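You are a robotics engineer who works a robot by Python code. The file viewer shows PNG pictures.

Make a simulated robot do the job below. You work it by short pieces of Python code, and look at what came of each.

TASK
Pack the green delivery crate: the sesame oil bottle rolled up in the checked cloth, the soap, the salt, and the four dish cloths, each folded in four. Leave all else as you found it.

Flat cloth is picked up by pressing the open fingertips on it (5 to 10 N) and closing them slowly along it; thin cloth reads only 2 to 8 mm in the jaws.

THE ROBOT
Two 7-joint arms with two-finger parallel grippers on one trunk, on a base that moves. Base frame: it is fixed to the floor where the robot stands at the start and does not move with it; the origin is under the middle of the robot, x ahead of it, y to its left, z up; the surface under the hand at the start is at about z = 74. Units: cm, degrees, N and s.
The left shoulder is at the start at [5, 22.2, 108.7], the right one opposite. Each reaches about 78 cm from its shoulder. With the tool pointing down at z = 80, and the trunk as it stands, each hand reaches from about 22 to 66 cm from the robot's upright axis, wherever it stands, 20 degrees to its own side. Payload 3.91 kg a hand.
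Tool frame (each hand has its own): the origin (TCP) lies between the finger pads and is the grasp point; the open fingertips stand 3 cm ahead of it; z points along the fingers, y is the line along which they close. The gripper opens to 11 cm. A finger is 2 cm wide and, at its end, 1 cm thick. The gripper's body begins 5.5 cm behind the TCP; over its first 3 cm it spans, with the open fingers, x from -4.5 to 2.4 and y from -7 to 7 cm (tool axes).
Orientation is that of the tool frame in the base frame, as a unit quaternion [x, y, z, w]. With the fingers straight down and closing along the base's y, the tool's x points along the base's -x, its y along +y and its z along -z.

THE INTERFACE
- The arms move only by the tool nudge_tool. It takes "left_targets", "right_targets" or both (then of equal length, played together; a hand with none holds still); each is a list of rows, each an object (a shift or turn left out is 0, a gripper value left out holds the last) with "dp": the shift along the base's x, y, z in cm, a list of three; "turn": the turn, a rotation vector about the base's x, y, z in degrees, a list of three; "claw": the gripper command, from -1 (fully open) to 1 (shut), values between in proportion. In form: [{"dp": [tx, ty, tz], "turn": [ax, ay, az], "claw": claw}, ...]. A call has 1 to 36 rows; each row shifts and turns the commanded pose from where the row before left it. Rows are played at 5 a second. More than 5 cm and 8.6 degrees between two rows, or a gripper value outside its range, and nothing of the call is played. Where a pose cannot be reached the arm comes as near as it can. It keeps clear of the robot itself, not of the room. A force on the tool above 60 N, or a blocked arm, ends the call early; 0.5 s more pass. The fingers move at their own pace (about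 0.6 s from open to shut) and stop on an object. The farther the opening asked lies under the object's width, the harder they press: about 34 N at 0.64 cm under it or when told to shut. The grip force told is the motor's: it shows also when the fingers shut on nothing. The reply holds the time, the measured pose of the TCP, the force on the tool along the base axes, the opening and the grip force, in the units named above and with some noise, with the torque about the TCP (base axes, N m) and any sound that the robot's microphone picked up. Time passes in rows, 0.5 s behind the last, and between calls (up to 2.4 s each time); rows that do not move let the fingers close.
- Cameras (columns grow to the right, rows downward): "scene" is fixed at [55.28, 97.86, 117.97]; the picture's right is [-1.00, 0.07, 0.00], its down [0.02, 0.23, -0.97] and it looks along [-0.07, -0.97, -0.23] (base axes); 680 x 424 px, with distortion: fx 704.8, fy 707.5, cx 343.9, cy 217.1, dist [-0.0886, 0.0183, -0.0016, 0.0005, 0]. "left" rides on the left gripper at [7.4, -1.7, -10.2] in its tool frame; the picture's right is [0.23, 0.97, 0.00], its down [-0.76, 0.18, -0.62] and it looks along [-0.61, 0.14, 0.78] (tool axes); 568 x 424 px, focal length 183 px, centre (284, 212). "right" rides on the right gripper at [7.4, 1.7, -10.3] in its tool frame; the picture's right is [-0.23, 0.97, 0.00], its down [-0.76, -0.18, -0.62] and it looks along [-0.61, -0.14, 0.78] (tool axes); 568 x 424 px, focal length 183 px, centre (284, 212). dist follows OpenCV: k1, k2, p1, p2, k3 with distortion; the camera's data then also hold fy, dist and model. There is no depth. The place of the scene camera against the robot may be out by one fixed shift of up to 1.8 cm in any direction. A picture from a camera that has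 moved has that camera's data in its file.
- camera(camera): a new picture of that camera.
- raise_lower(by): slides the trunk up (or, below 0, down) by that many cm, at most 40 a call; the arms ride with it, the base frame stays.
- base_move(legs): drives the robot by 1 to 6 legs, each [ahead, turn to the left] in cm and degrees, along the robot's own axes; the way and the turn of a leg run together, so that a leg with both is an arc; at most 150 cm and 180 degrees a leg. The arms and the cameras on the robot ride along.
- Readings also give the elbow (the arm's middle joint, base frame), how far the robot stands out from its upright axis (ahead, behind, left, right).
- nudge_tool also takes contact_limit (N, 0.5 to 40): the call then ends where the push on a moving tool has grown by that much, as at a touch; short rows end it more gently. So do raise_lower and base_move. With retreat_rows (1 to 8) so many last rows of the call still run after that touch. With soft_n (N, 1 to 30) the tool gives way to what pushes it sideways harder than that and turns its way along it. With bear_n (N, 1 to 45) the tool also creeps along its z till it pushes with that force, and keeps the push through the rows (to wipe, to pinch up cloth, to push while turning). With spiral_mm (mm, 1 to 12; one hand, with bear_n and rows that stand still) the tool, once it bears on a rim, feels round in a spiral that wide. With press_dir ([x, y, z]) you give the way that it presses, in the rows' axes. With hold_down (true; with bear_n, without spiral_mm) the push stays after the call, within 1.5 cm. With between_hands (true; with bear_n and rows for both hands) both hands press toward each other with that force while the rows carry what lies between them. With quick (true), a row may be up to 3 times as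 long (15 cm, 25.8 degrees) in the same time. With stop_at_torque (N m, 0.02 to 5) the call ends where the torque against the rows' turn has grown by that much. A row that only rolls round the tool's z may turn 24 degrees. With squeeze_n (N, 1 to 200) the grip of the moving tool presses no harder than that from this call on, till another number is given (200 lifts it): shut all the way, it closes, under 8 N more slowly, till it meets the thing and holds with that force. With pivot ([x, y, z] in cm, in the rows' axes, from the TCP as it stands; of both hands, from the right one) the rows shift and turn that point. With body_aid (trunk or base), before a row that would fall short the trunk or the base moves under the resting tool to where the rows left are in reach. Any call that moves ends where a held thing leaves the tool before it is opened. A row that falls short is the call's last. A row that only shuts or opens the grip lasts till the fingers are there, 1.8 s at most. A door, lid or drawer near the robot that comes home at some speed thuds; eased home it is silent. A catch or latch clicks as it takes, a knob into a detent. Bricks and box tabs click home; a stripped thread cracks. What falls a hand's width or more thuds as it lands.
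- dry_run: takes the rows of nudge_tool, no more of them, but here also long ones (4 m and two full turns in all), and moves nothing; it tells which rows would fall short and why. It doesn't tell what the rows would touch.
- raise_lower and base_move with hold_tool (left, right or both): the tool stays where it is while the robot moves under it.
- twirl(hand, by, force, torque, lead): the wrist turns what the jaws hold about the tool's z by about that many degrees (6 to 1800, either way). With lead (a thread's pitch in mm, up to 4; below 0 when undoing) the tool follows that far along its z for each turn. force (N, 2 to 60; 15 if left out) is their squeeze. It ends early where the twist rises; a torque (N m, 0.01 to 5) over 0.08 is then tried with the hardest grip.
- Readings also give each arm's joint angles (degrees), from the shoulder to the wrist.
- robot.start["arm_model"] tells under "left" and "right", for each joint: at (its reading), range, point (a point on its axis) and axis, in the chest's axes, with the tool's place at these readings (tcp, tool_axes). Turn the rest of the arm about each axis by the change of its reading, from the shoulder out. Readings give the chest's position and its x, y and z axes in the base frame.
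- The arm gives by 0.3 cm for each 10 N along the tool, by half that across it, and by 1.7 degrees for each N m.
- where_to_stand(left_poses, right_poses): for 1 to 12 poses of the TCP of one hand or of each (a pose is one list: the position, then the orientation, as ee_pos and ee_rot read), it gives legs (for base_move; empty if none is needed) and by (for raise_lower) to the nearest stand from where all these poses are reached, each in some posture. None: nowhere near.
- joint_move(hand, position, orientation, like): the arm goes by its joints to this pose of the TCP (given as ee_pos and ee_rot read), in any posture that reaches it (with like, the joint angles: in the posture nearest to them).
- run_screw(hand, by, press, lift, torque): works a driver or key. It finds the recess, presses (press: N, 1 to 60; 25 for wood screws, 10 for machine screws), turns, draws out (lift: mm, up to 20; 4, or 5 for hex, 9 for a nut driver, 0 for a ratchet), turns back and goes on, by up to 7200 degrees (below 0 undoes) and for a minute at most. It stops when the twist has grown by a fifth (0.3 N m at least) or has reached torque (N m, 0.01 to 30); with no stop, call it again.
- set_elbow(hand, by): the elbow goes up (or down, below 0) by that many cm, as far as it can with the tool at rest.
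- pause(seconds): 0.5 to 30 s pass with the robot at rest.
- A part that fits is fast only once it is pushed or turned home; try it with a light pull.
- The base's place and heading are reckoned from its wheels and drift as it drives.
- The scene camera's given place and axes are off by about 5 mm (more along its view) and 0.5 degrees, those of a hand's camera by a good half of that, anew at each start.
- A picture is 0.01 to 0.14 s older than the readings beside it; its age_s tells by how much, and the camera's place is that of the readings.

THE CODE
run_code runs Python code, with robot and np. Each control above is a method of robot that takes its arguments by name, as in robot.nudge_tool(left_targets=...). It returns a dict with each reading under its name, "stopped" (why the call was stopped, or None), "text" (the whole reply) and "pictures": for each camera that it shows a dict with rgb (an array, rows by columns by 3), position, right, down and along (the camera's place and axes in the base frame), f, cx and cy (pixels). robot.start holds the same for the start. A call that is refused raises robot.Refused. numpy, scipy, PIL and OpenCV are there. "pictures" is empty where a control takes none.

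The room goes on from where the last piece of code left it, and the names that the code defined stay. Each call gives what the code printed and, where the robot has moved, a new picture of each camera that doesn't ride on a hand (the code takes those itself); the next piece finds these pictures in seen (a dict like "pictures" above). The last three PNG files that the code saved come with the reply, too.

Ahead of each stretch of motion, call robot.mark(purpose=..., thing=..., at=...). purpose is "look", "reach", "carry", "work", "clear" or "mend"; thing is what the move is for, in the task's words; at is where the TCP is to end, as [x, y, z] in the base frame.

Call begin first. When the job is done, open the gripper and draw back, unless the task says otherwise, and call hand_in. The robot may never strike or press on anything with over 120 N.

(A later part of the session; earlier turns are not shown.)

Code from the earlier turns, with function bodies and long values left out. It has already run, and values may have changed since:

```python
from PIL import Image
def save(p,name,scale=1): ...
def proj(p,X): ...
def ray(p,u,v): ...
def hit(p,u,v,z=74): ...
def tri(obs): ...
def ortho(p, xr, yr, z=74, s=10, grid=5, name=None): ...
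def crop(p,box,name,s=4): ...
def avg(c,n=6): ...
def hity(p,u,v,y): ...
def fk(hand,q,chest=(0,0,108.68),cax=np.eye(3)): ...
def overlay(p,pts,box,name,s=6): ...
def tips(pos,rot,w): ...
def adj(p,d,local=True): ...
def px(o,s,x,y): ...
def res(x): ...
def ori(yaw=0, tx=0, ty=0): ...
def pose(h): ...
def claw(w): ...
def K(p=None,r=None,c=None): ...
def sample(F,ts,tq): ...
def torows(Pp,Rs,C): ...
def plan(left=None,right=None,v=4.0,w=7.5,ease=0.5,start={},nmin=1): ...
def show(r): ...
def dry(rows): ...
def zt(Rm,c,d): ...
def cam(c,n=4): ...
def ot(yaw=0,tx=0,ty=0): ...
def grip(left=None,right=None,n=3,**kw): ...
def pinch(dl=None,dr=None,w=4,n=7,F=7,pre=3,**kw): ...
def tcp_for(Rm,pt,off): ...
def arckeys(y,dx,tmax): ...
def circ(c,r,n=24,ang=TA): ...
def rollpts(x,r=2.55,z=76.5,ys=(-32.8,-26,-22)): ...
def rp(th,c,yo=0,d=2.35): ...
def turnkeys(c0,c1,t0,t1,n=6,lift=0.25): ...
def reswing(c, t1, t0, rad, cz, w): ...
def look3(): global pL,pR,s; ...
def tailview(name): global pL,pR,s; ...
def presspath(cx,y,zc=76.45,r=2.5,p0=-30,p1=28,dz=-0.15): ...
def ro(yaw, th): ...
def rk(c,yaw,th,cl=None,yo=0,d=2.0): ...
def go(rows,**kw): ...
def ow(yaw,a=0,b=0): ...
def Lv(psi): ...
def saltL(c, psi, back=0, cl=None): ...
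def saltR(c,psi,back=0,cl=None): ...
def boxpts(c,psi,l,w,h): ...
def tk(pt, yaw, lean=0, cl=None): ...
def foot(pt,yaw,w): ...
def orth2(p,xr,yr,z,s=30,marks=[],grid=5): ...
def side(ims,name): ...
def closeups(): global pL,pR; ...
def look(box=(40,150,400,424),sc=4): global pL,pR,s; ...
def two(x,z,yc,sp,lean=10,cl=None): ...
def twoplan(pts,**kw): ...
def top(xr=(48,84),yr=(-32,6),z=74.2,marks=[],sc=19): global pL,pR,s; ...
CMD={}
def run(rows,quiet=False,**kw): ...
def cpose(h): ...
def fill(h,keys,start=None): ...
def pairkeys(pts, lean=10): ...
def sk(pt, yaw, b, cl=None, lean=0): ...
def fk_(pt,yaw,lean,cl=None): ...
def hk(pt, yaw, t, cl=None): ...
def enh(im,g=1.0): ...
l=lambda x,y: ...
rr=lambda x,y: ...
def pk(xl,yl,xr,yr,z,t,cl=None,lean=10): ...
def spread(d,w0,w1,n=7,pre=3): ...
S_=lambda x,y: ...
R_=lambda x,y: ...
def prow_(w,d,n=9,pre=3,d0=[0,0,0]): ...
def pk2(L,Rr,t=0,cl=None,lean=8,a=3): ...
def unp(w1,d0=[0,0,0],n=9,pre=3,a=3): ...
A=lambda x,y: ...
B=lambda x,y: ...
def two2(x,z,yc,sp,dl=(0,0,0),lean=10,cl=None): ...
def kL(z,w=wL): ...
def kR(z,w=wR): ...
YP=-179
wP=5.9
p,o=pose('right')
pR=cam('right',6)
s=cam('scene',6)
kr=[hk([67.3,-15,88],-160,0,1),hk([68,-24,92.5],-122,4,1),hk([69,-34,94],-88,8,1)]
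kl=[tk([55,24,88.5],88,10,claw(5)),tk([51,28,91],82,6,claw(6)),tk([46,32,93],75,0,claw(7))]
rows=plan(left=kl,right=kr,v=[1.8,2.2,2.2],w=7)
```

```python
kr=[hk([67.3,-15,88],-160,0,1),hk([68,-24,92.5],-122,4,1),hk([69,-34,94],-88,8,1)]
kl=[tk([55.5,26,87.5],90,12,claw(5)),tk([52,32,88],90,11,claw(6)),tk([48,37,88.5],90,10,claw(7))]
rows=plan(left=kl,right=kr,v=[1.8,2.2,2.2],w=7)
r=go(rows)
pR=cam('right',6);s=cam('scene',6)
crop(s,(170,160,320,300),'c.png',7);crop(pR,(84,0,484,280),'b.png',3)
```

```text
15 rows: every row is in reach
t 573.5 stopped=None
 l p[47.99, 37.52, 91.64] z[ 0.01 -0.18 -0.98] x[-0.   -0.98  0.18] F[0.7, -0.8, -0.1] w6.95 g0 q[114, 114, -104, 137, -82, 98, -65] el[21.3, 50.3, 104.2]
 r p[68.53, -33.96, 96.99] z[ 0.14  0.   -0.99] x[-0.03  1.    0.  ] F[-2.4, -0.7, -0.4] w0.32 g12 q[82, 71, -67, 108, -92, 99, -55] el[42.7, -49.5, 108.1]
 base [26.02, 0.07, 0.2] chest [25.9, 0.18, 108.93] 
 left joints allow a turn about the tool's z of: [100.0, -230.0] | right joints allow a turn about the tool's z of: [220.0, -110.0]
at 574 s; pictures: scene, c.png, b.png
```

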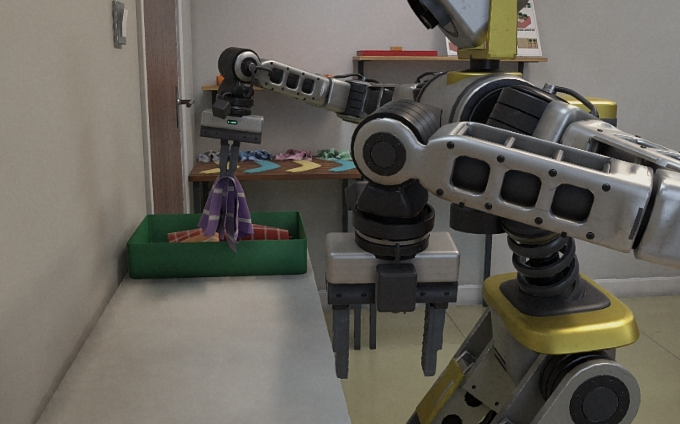

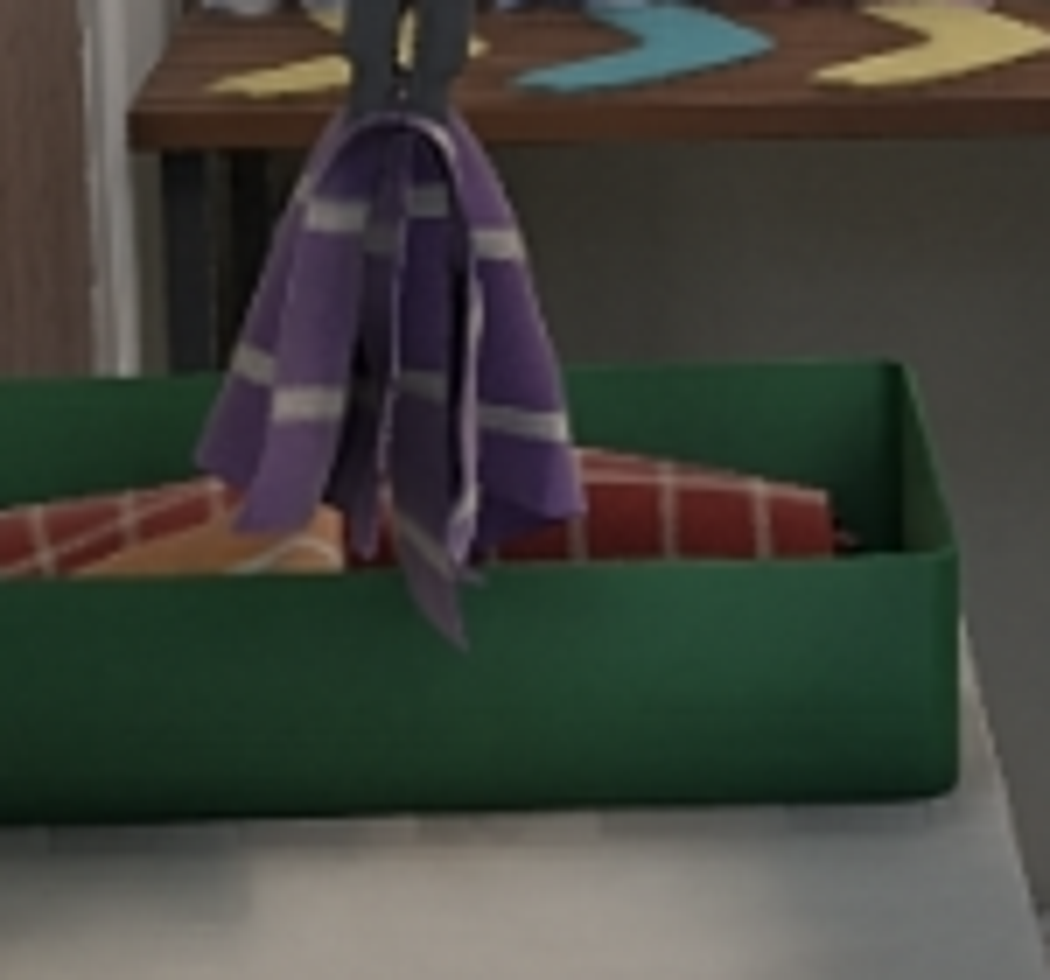

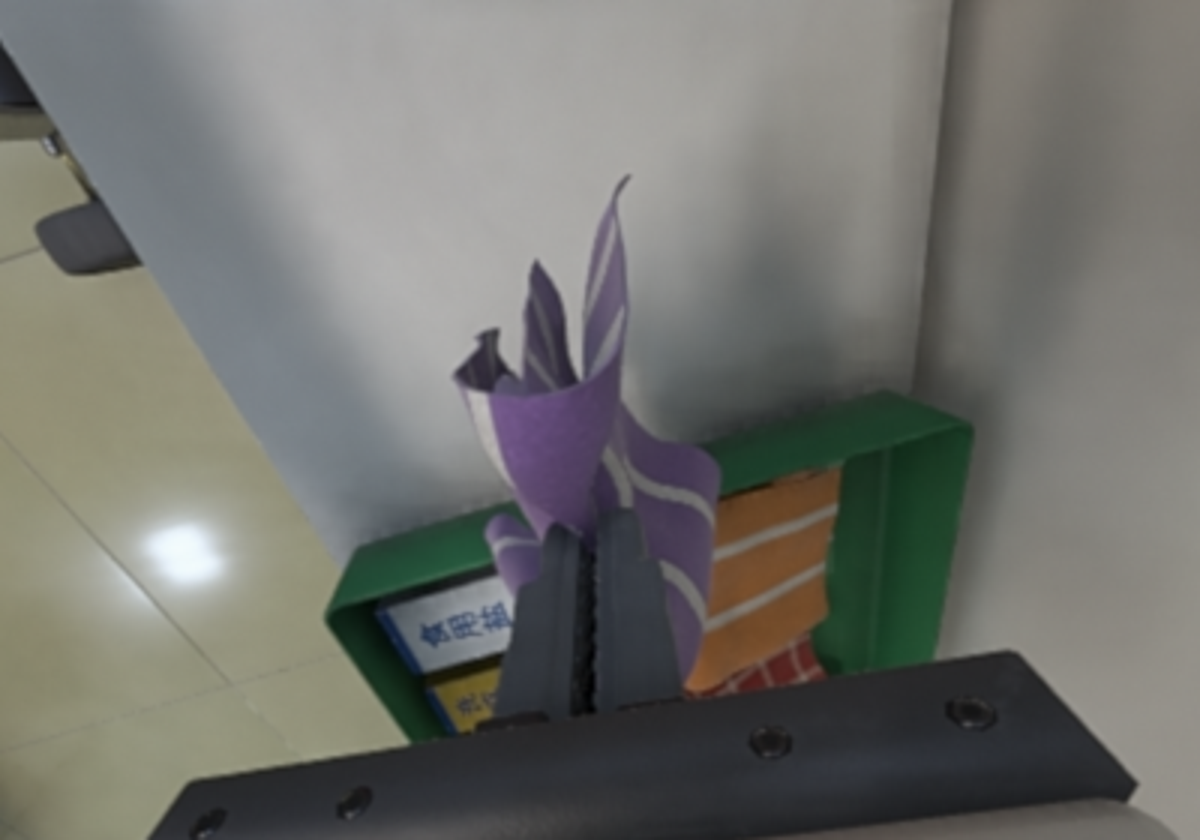

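```python
S=lambda x,y:(s,*px((170,160),7,x,y)); H=lambda x,y:(pR,*px((84,0),3,x,y))
for nm,a,b in [('outer far',(238,530),(630,176)),('inner far',(365,555),(537,260)),('inner near',(468,652),(497,329)),('outer near',(485,580),(477,335)),('far bulge',(197,465),(718,468)),('near tube',(583,515),(488,530))]:
    X,e=tri([S(*a),H(*b)]); print(nm,np.round(X,1),e)
pR=cam('right',10);s=cam('scene',12)
side([crop(s,(190,168,262,260),'x.png',10),crop(pR,(215,45,345,240),'x.png',5)],'a.png')
```

```text
outer far [ 72.4 -26.3  86. ] [array([-0.9, -0.2]), array([-1.7,  0.6])]
inner far [ 69.3 -27.8  84.9] [array([-0.2, -0. ]), array([-0.3,  0.1])]
inner near [ 67.  -29.8  81.6] [array([-1. ,  0.1]), array([-1.4,  0.5])]
outer near [ 66.4 -29.6  83.7] [array([-0.5,  0.1]), array([-0.8,  0.3])]
far bulge [ 74.8 -36.4  85.3] [array([-0.6, -0.1]), array([-0.9,  0.2])]
near tube [ 64.3 -37.4  83.4] [array([-0.4,  0.1]), array([-0.6,  0.3])]
at 574 s; pictures: x.png, a.png
```

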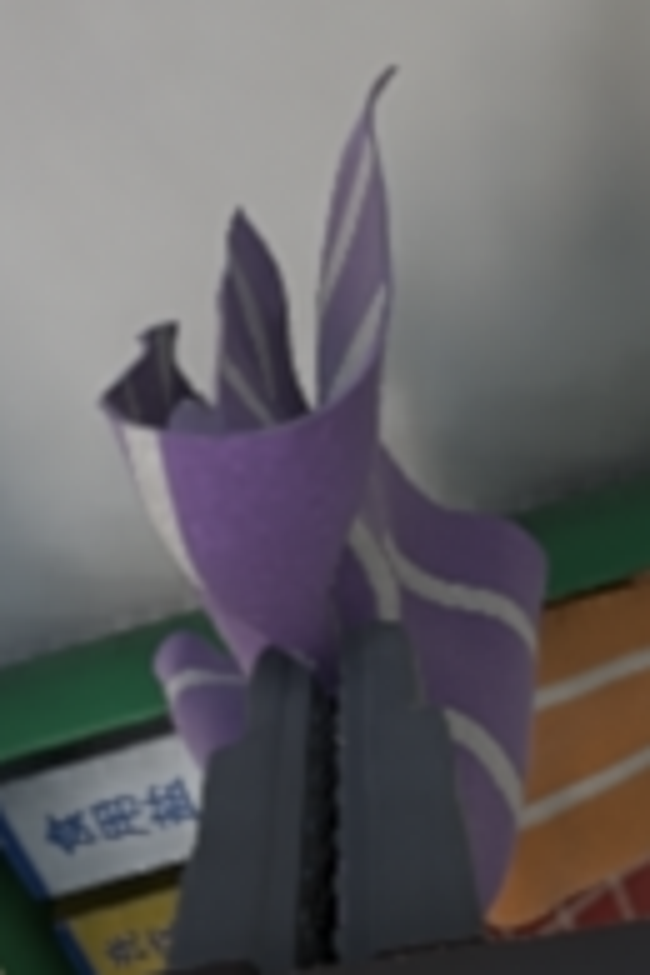

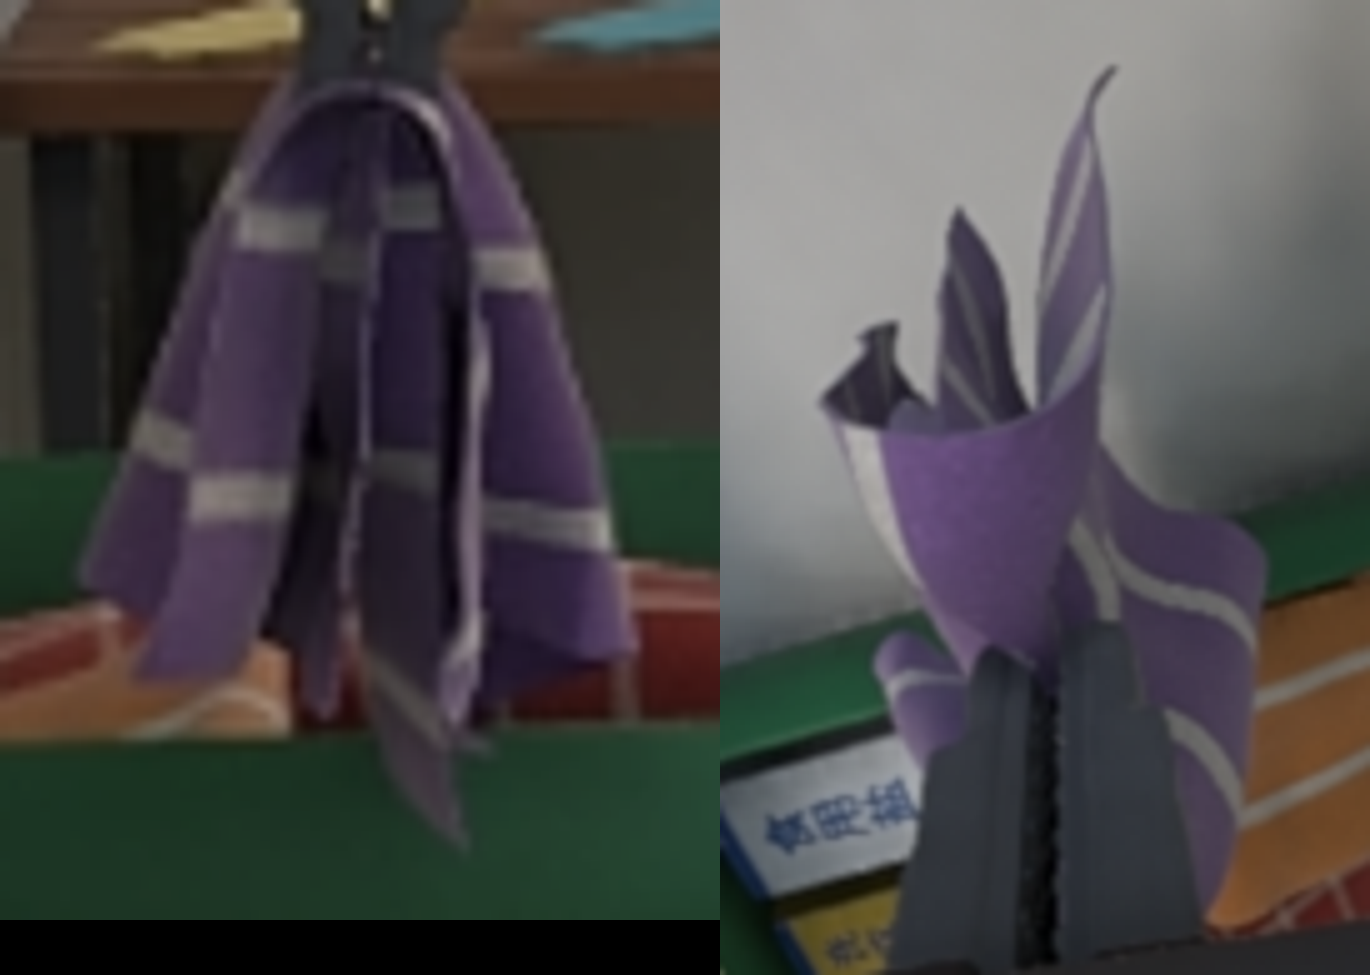

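```python
robot.mark(purpose="work",thing="second fold of the purple dish cloth: draw the halves flat together on the table",at=[60.5,-26,78.6])
Y=-88
kr=[hk([75,-28.5,91.5],Y,14,1),hk([80.5,-26,88],Y,22,1),hk([80.5,-26,85],Y,28,1),hk([77,-26,82],Y,33,1),hk([72,-26,78.6],Y,37,1),hk([67,-26,76.6],Y,39,1),hk([62.8,-26,76.0],Y,39,1)]
rows=plan(right=kr,v=[2.4,2.2,1.6,2,2.2,2.2,1.8],w=6)
r=go(rows)
pR=cam('right',6);s=cam('scene',6)
crop(s,(160,240,300,340),'c.png',9);crop(pR,(184,40,424,240),'b.png',4);orth2(pR,(56,80),(-36,-16),75,36).save('a.png')
```

```text
20 rows: every row is in reach
t 579.2 stopped=None
 l p[48.01, 37.51, 91.65] z[ 0.   -0.17 -0.98] x[-0.   -0.98  0.17] F[0.5, -0.5, -1.3] w6.95 g0 q[114, 114, -104, 137, -82, 98, -65] el[21.3, 50.3, 104.3]
 r p[60.95, -26.12, 78.34] z[ 0.63  0.02 -0.78] x[-0.04  1.   -0.  ] F[-0.8, -1.1, -0.4] w0.32 g12 q[-17, 54, -13, 139, -164, 69, -44] el[27.6, -45.7, 91.2]
 base [26.02, 0.07, 0.2] chest [25.91, 0.17, 108.97] 
 right joints allow a turn about the tool's z of: [240.0, -140.0]
at 579 s; pictures: scene, c.png, b.png, a.png
```

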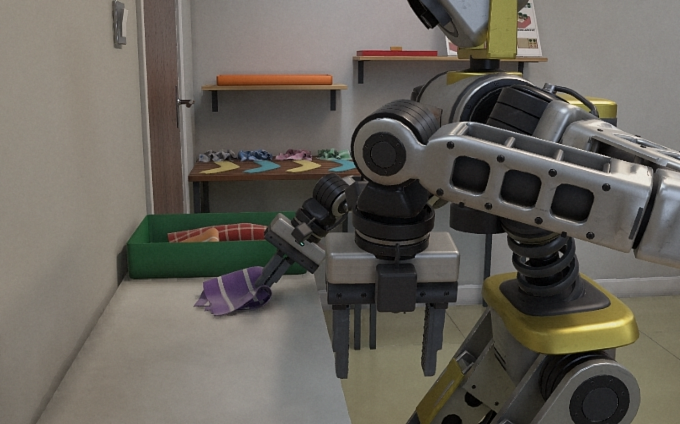

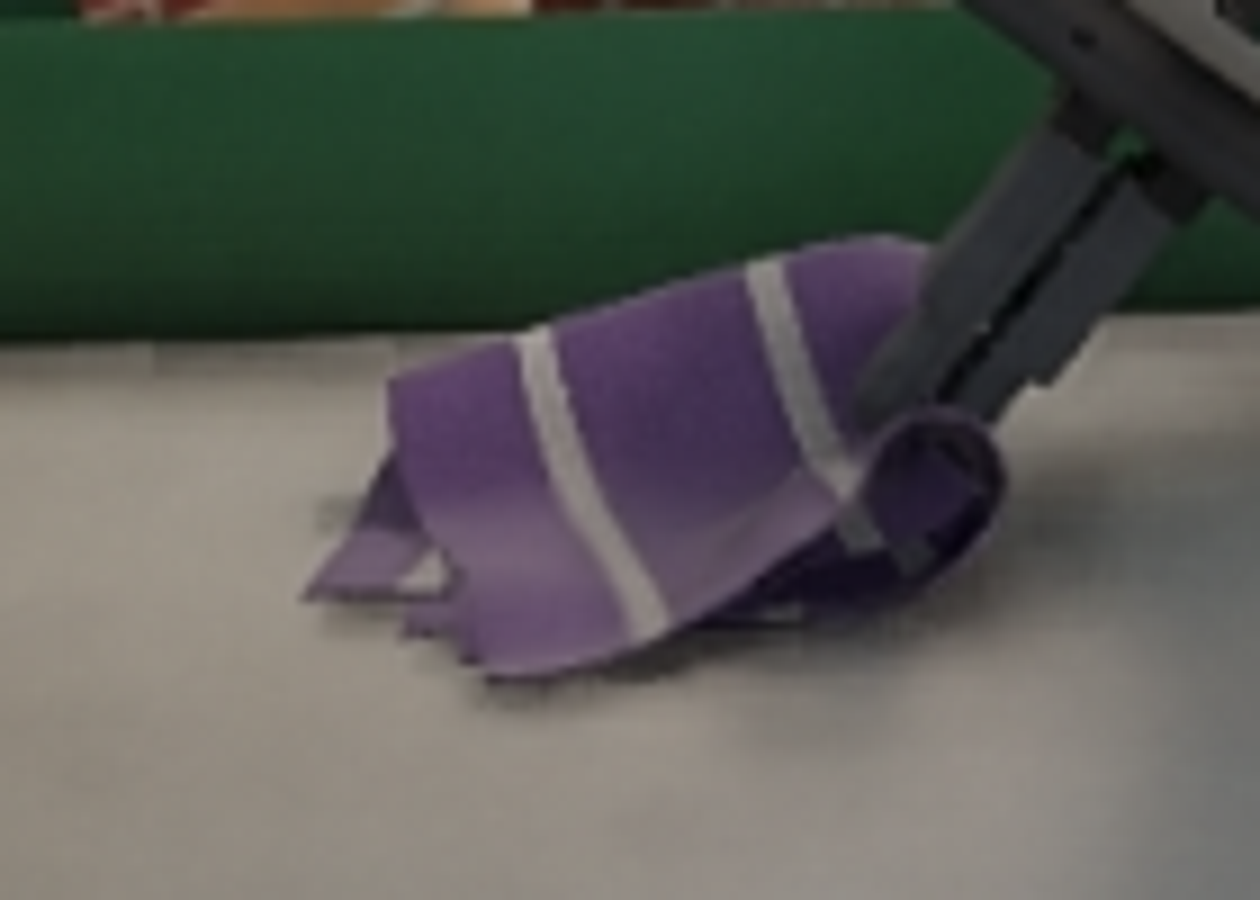

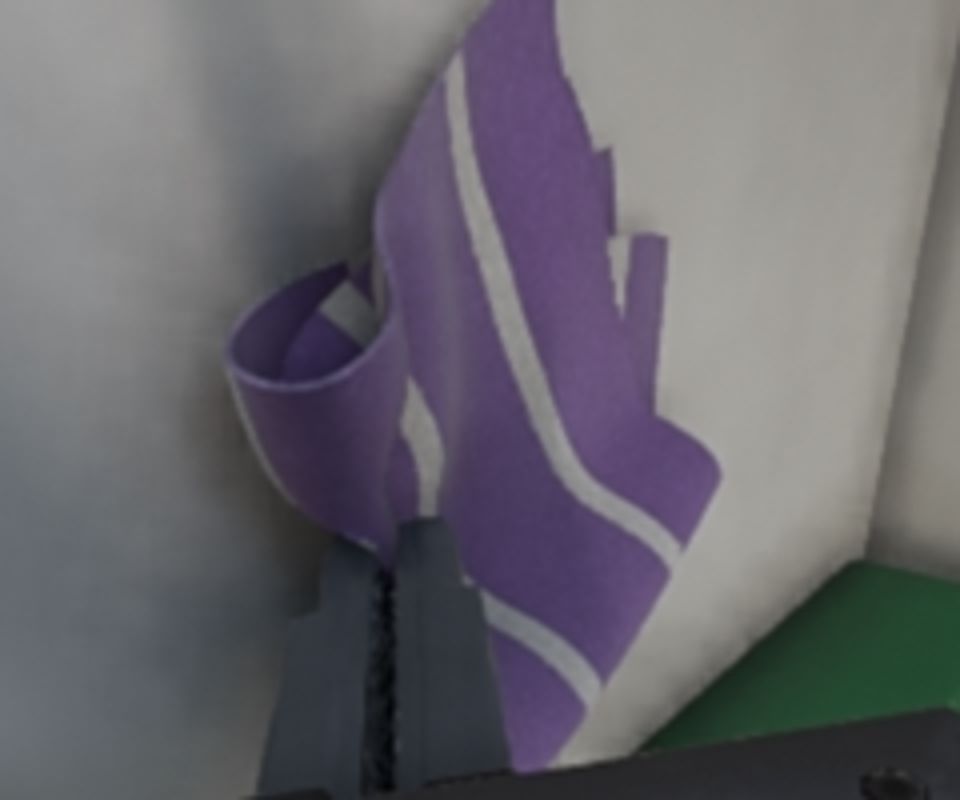

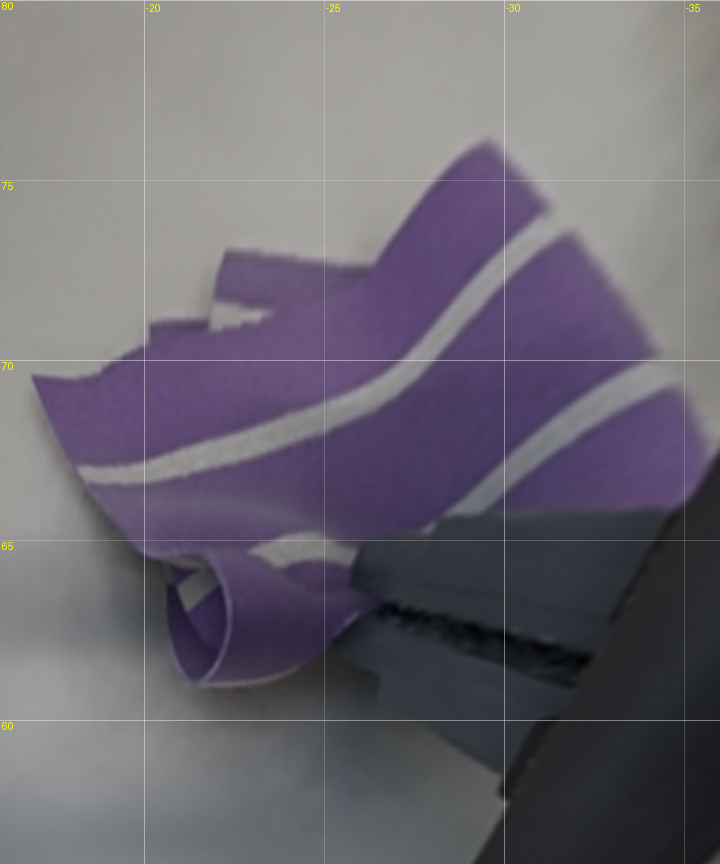

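```python
robot.mark(purpose="clear",thing="purple dish cloth",at=[66,-29,88])
kr=[hk([62.3,-26,75.9],Y,36,claw(1.8)),hk([61.2,-26,76.6],Y,30,claw(2.4)),hk([61.5,-26.5,81],Y,16,claw(3)),hk([65,-30,86],Y,3,claw(4))]
rows=plan(right=kr,v=[0.3,0.9,1.8,2.2],w=6)
r=go(rows)
pR=cam('right',8);s=cam('scene',8)
crop(s,(160,240,300,340),'c.png',9);crop(pR,(184,20,424,220),'b.png',4);orth2(pR,(56,80),(-38,-14),75,36).save('a.png')
```

```text
10 rows: every row is in reach
t 581.8 stopped=None
 l p[48.0, 37.51, 91.65] z[ 0.   -0.17 -0.98] x[-0.   -0.98  0.17] F[0.6, -0.2, -1.0] w6.95 g0 q[114, 114, -104, 137, -82, 98, -65] el[21.3, 50.3, 104.2]
 r p[64.82, -29.97, 89.02] z[ 0.05  0.01 -1.  ] x[-0.04  1.    0.  ] F[-1.8, -0.4, -0.4] w3.89 g0 q[40, 60, -31, 118, -107, 109, -50] el[42.8, -47.1, 97.9]
 base [26.02, 0.07, 0.2] chest [25.9, 0.18, 108.92] 
 right joints allow a turn about the tool's z of: [220.0, -120.0]
at 582 s; pictures: scene, c.png, b.png, a.png
```

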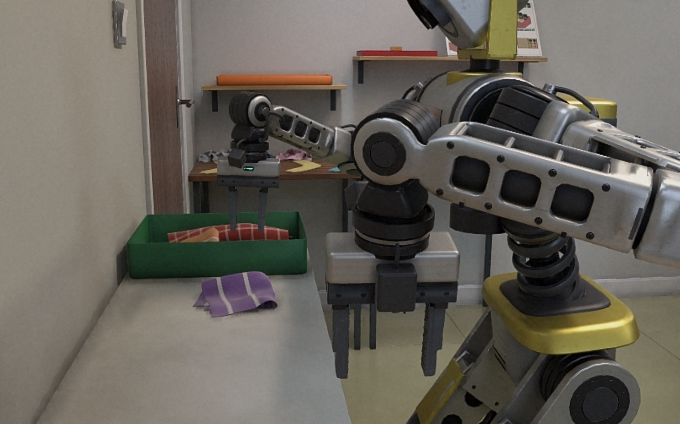

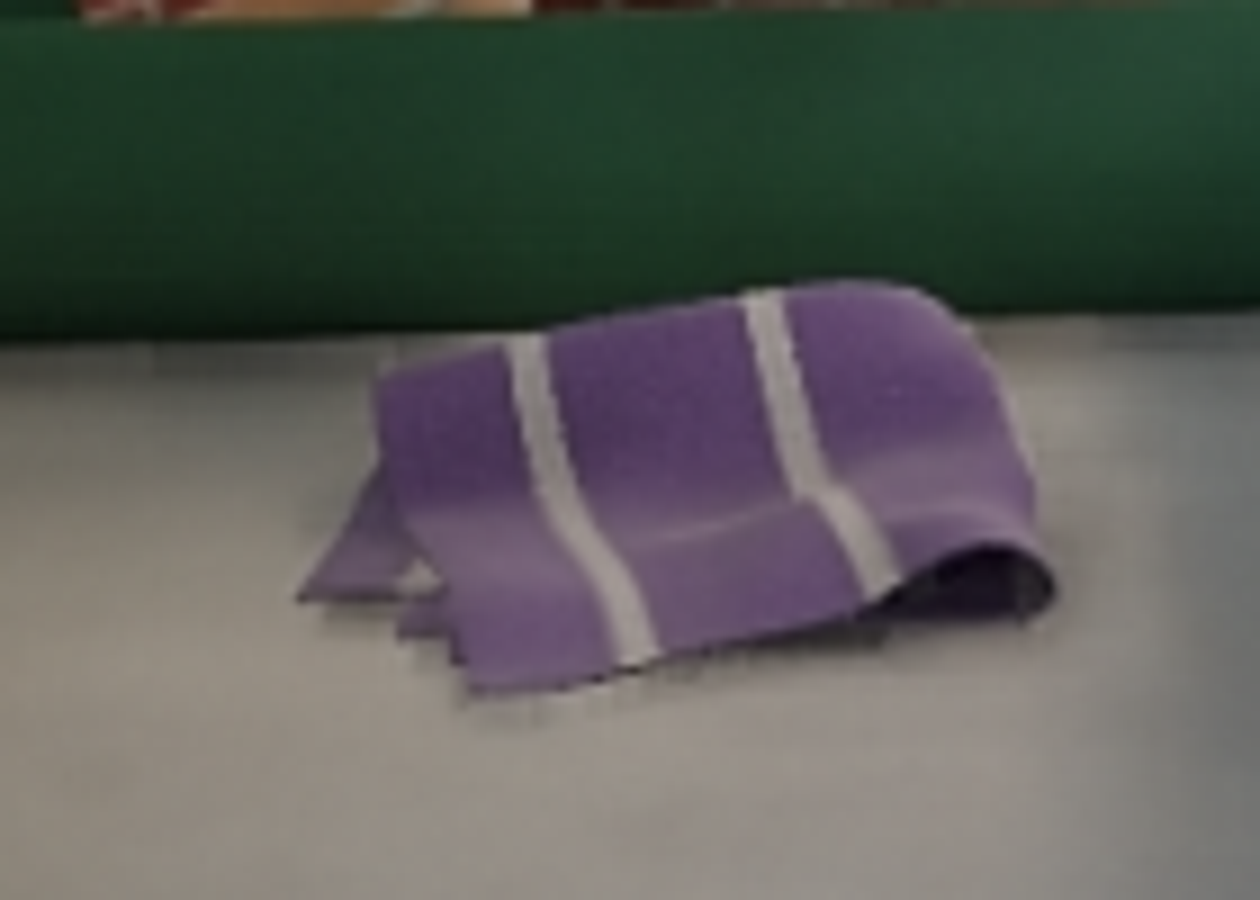

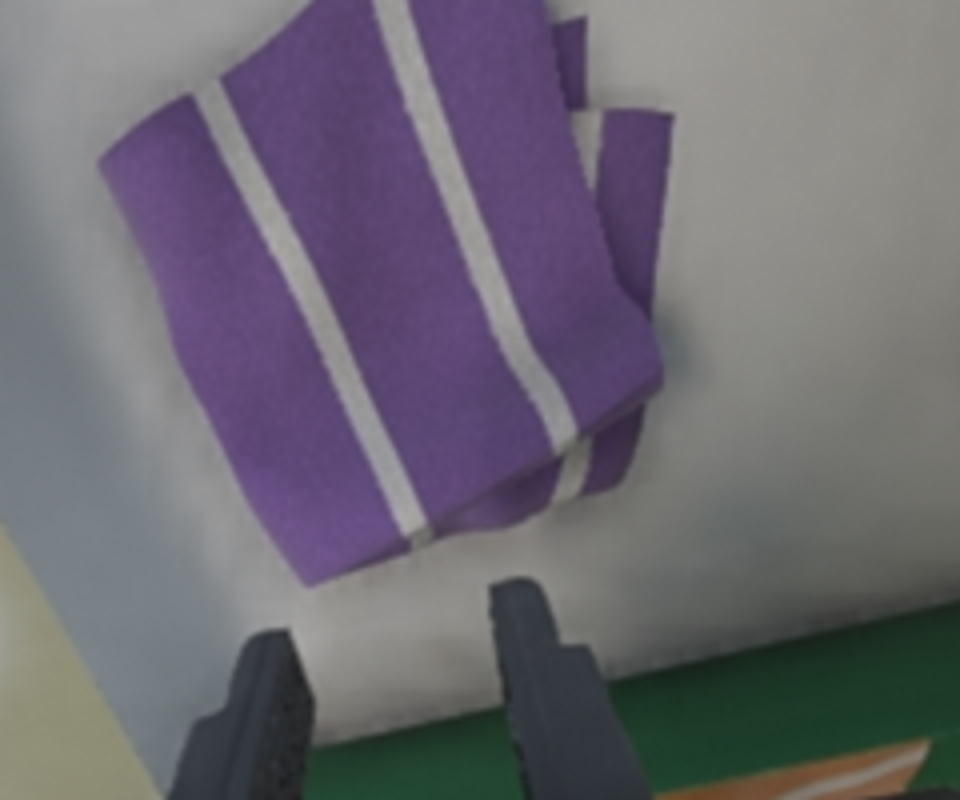

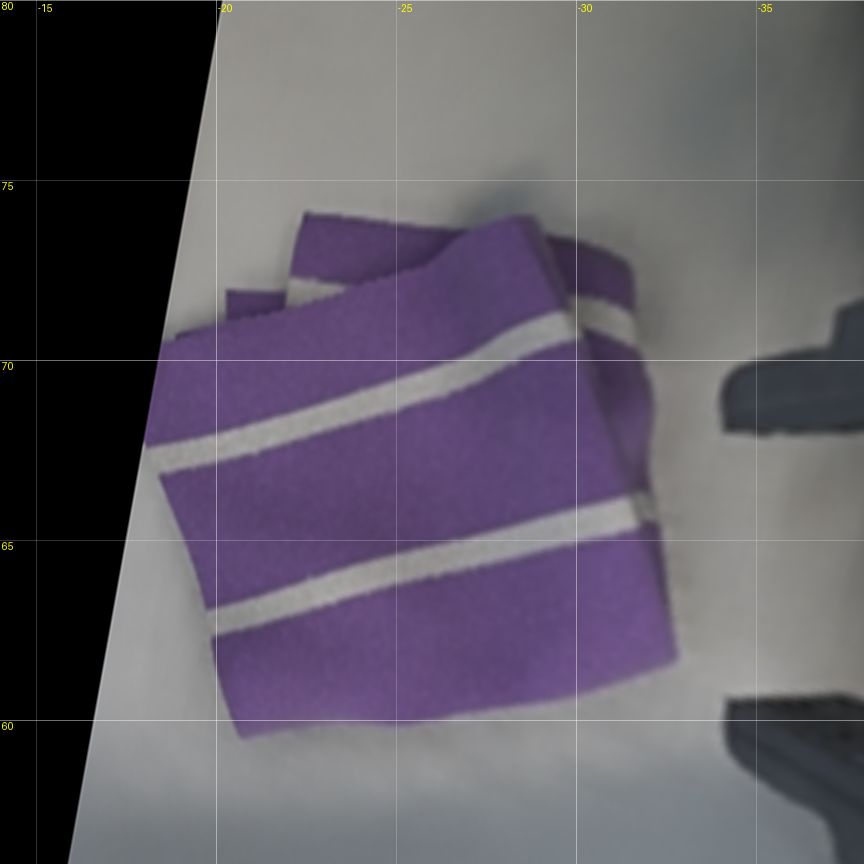

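```python
S=lambda x,y:(s,*px((160,240),9,x,y)); H=lambda x,y:(pR,*px((184,20),4,x,y))
for nm,a,b in [('tube end top',(378,378),(660,372)),('stripe1 top',(525,338),(566,440)),('stripe2 top',(763,292),(414,535)),('closed corner',(880,283),(310,585)),('inner near',(298,600),(674,114)),('outer near',(398,637),(586,16)),('crease open end',(1050,580),(98,160))]:
    X,e=tri([S(*a),H(*b)]); print(nm,np.round(X,1),e)
print(hit(s,*px((160,240),9,468,690),74.5),hit(s,*px((160,240),9,450,660),74.4))
side([enh(crop(pR,(250,90,370,180),'x.png',9))],'a.png') if False else crop(pR,(250,80,370,180),'a.png',9)
```

```text
tube end top [ 73.3 -27.9  76.8] [array([-0.1, -0.1]), array([-0.2,  0. ])]
stripe1 top [ 70.4 -29.1  77.3] [array([-0.3, -0.1]), array([-0.5,  0.1])]
stripe2 top [ 65.6 -30.8  77.6] [array([-0.3, -0. ]), array([-0.4,  0.1])]
closed corner [ 62.7 -31.5  77.7] [array([ 2.6, -0.7]), array([ 3.7, -1.5])]
inner near [ 74.4 -22.4  74.1] [array([-0.4, -0.1]), array([-0.8,  0.2])]
outer near [ 72.1 -20.2  74.1] [array([-0.3, -0.1]), array([-0.7,  0.2])]
crease open end [ 59.5 -20.6  74.8] [array([-0.1,  0. ]), array([-0.3,  0.1])]
[ 70.24213933 -16.12804905  74.5       ] [ 70.79205936 -18.00579125  74.4       ]
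at 582 s; pictures: a.png
```

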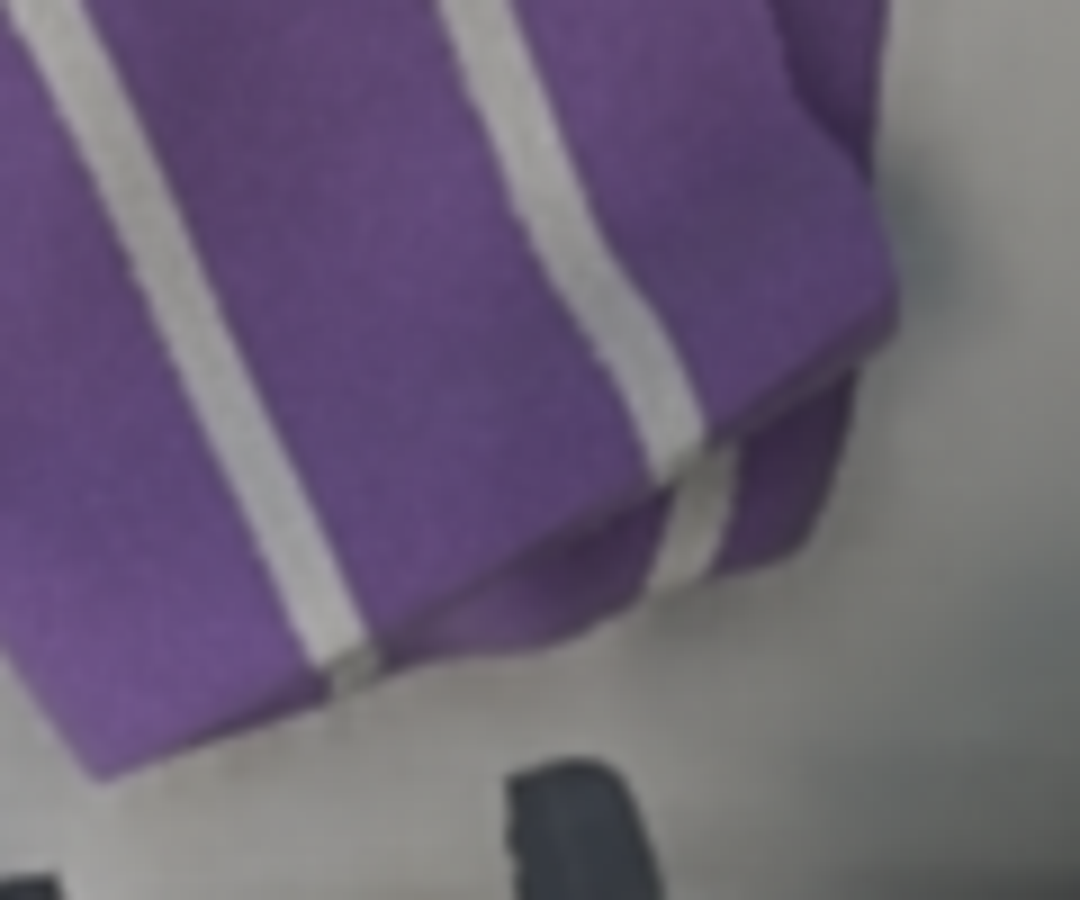

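```python
robot.mark(purpose="mend",thing="square up the upper half of the purple dish cloth",at=[72,-28.3,78.7])
YG=-161; out=Lv(108.7+180); wG=3.4
edge=np.array([71.9,-28.45,0]); cG=edge+out*(1.15-wG/2)
kr=[hk([69,-29,83],-120,-3,claw(3.6)),hk(cG+[0,0,78.6],YG,-8,claw(wG)),hk(cG+[0,0,75.85],YG,-8,claw(wG))]
rows=plan(right=kr,v=[2,2,1.0],w=7.5)
r=go(rows)
pR=cam('right',6);s=cam('scene',6)
crop(s,(160,240,300,340),'c.png',9);crop(pR,(184,80,424,250),'b.png',5)
```

```text
16 rows: every row is in reach
t 585.3 stopped=None
 l p[47.99, 37.51, 91.65] z[ 0.   -0.17 -0.98] x[-0.   -0.98  0.17] F[1.6, 0.0, -1.0] w6.95 g0 q[114, 114, -104, 137, -82, 98, -65] el[21.3, 50.3, 104.2]
 r p[71.87, -28.35, 78.75] z[-0.05  0.13 -0.99] x[ 0.95  0.33 -0.  ] F[-0.4, 0.0, 0.9] w3.31 g0 q[48, 50, -50, 90, -108, 93, 12] el[47.0, -43.8, 96.2]
 base [26.02, 0.07, 0.2] chest [25.9, 0.18, 108.9] 
 right joints allow a turn about the tool's z of: [170.0, -180.0]
at 585 s; pictures: scene, c.png, b.png
```

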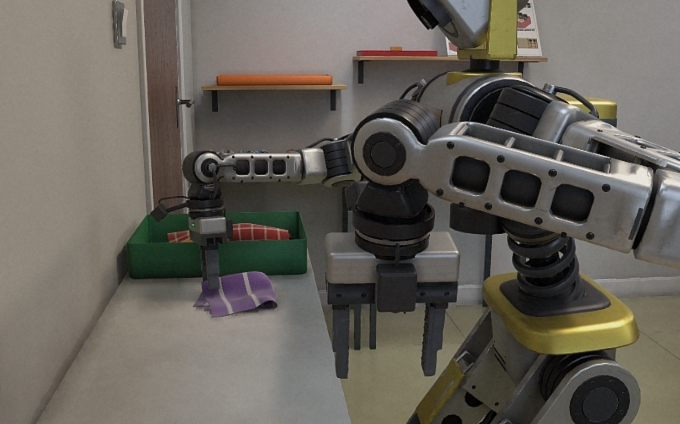

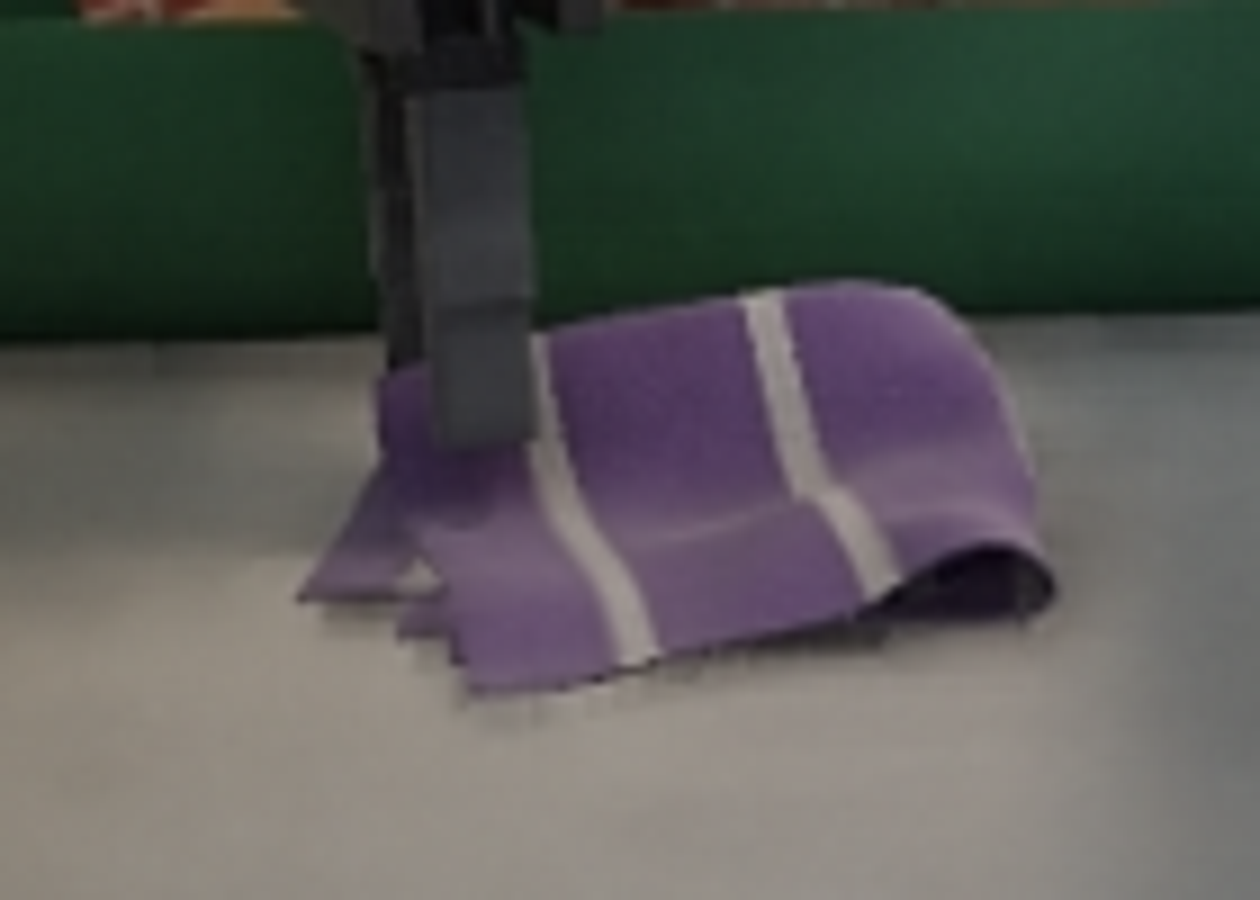

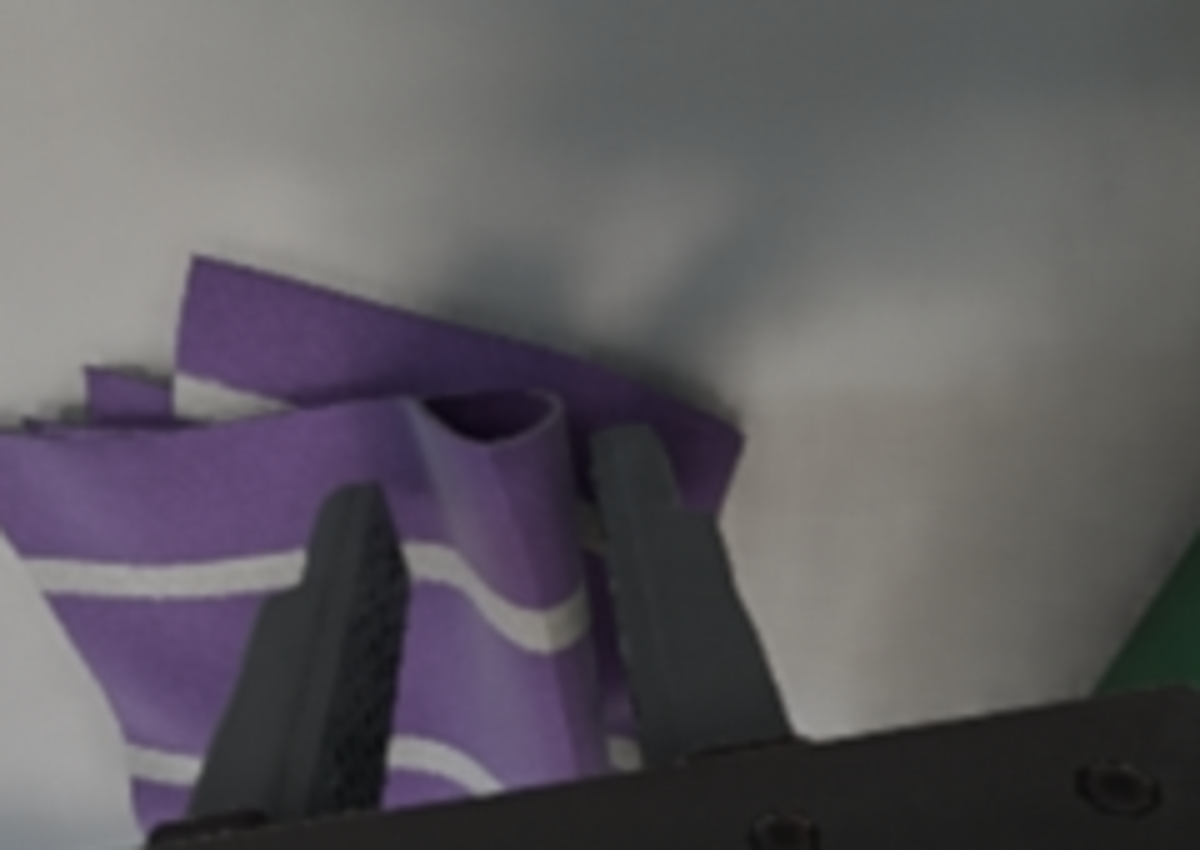

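```python
g1=cG+out*0.9
kr=[hk(cG+out*0.2+[0,0,75.5],YG,-8,claw(2.8)),hk(g1+[0,0,75.5],YG,-8,1),hk(g1+[0.05,-0.1,75.55],YG,-8,1),hk(g1+[0.5,-2.4,75.8],YG-14,-10,1)]
rows=plan(right=kr,v=[0.3,0.25,0.05,0.8],w=4)
r=go(rows)
pR=cam('right',6);s=cam('scene',6)
crop(s,(160,240,300,340),'c.png',9);orth2(pR,(56,80),(-38,-14),74.6,36).save('a.png')
```

```text
11 rows: every row is in reach
t 588.6 stopped=None
 l p[47.99, 37.51, 91.65] z[ 0.   -0.17 -0.98] x[-0.   -0.98  0.17] F[1.4, 0.1, -0.9] w6.95 g0 q[114, 114, -104, 137, -82, 98, -65] el[21.3, 50.3, 104.2]
 r p[72.56, -31.67, 78.73] z[-0.01  0.18 -0.98] x[1.   0.09 0.01] F[-0.2, -0.2, 1.7] w0.29 g34 q[46, 53, -47, 87, -105, 90, 19] el[45.7, -44.9, 96.6]
 base [26.02, 0.07, 0.2] chest [25.9, 0.18, 108.9] 
 right joints allow a turn about the tool's z of: [170.0, -190.0]
at 589 s; pictures: scene, c.png, a.png
```

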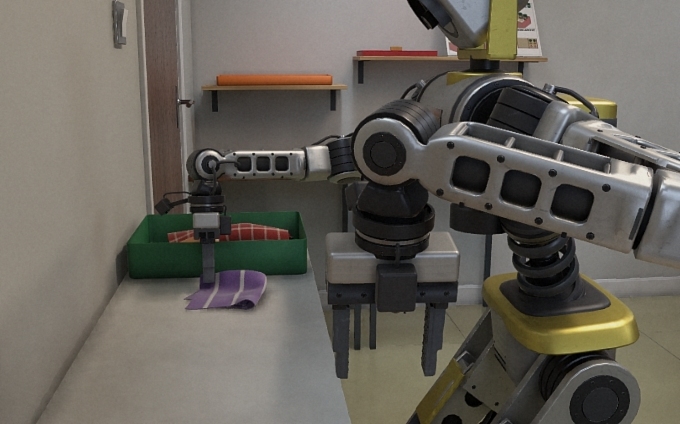

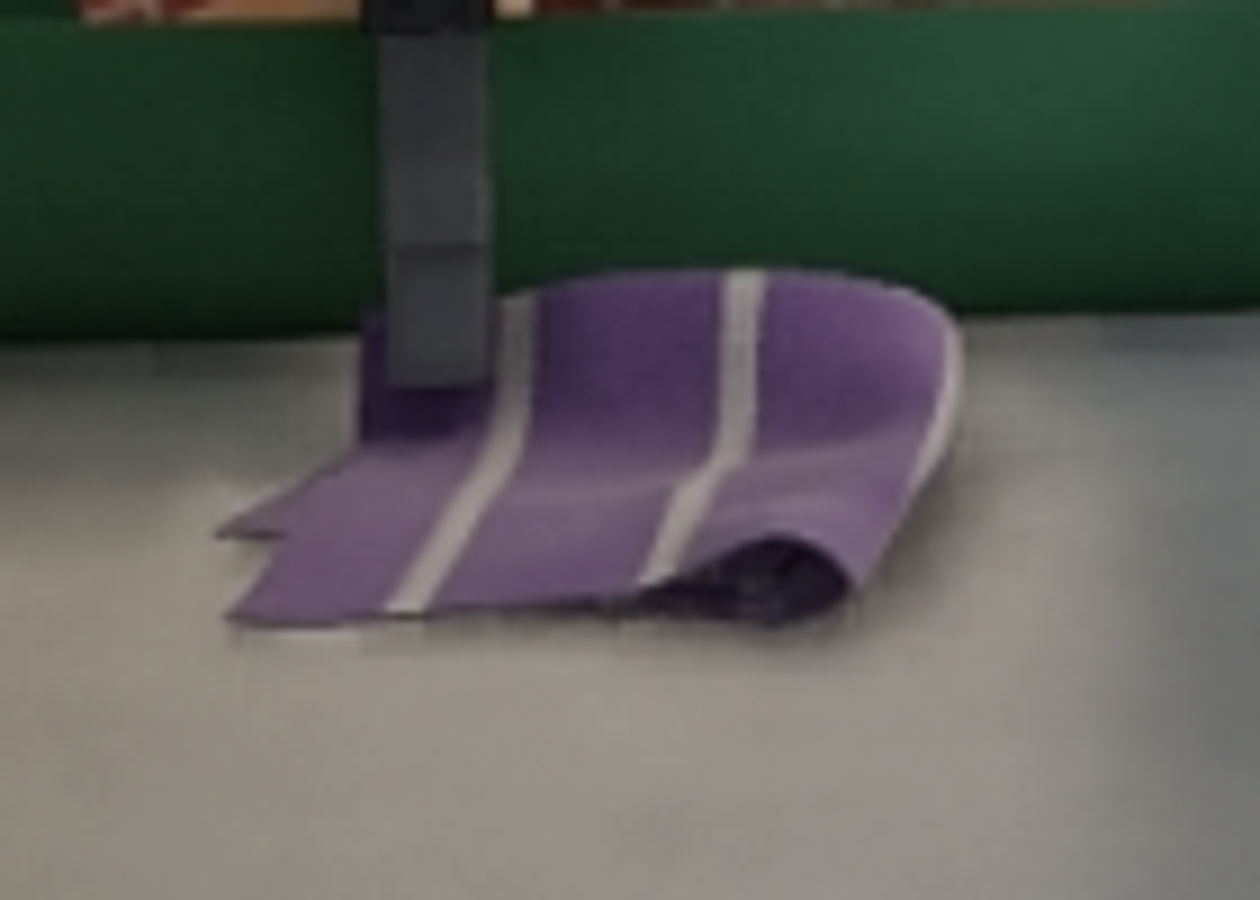

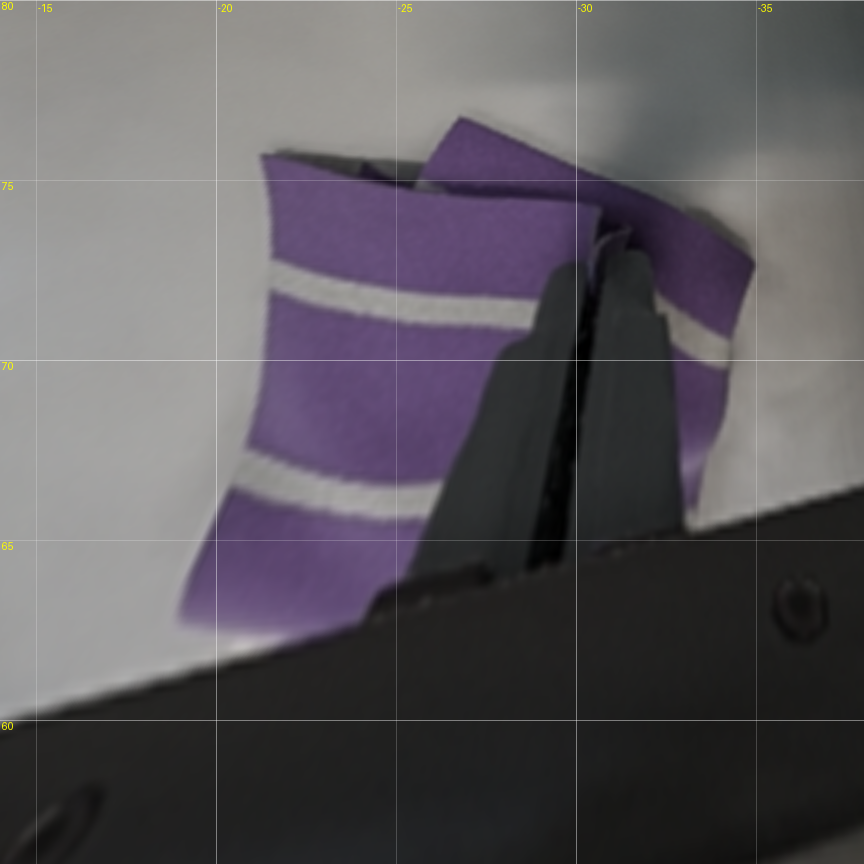

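```python
pR=cam('right',12)
im=crop(pR,(190,90,380,220),'x.png',7)
a=np.asarray(im).astype(float); a=np.clip((a/255)**0.6*300-20,0,255).astype(np.uint8); Image.fromarray(a).save('a.png')
print(pR['position'])
```

```text
[ 80.00784052 -34.39092046  88.67774465]
at 589 s; pictures: x.png, a.png
```

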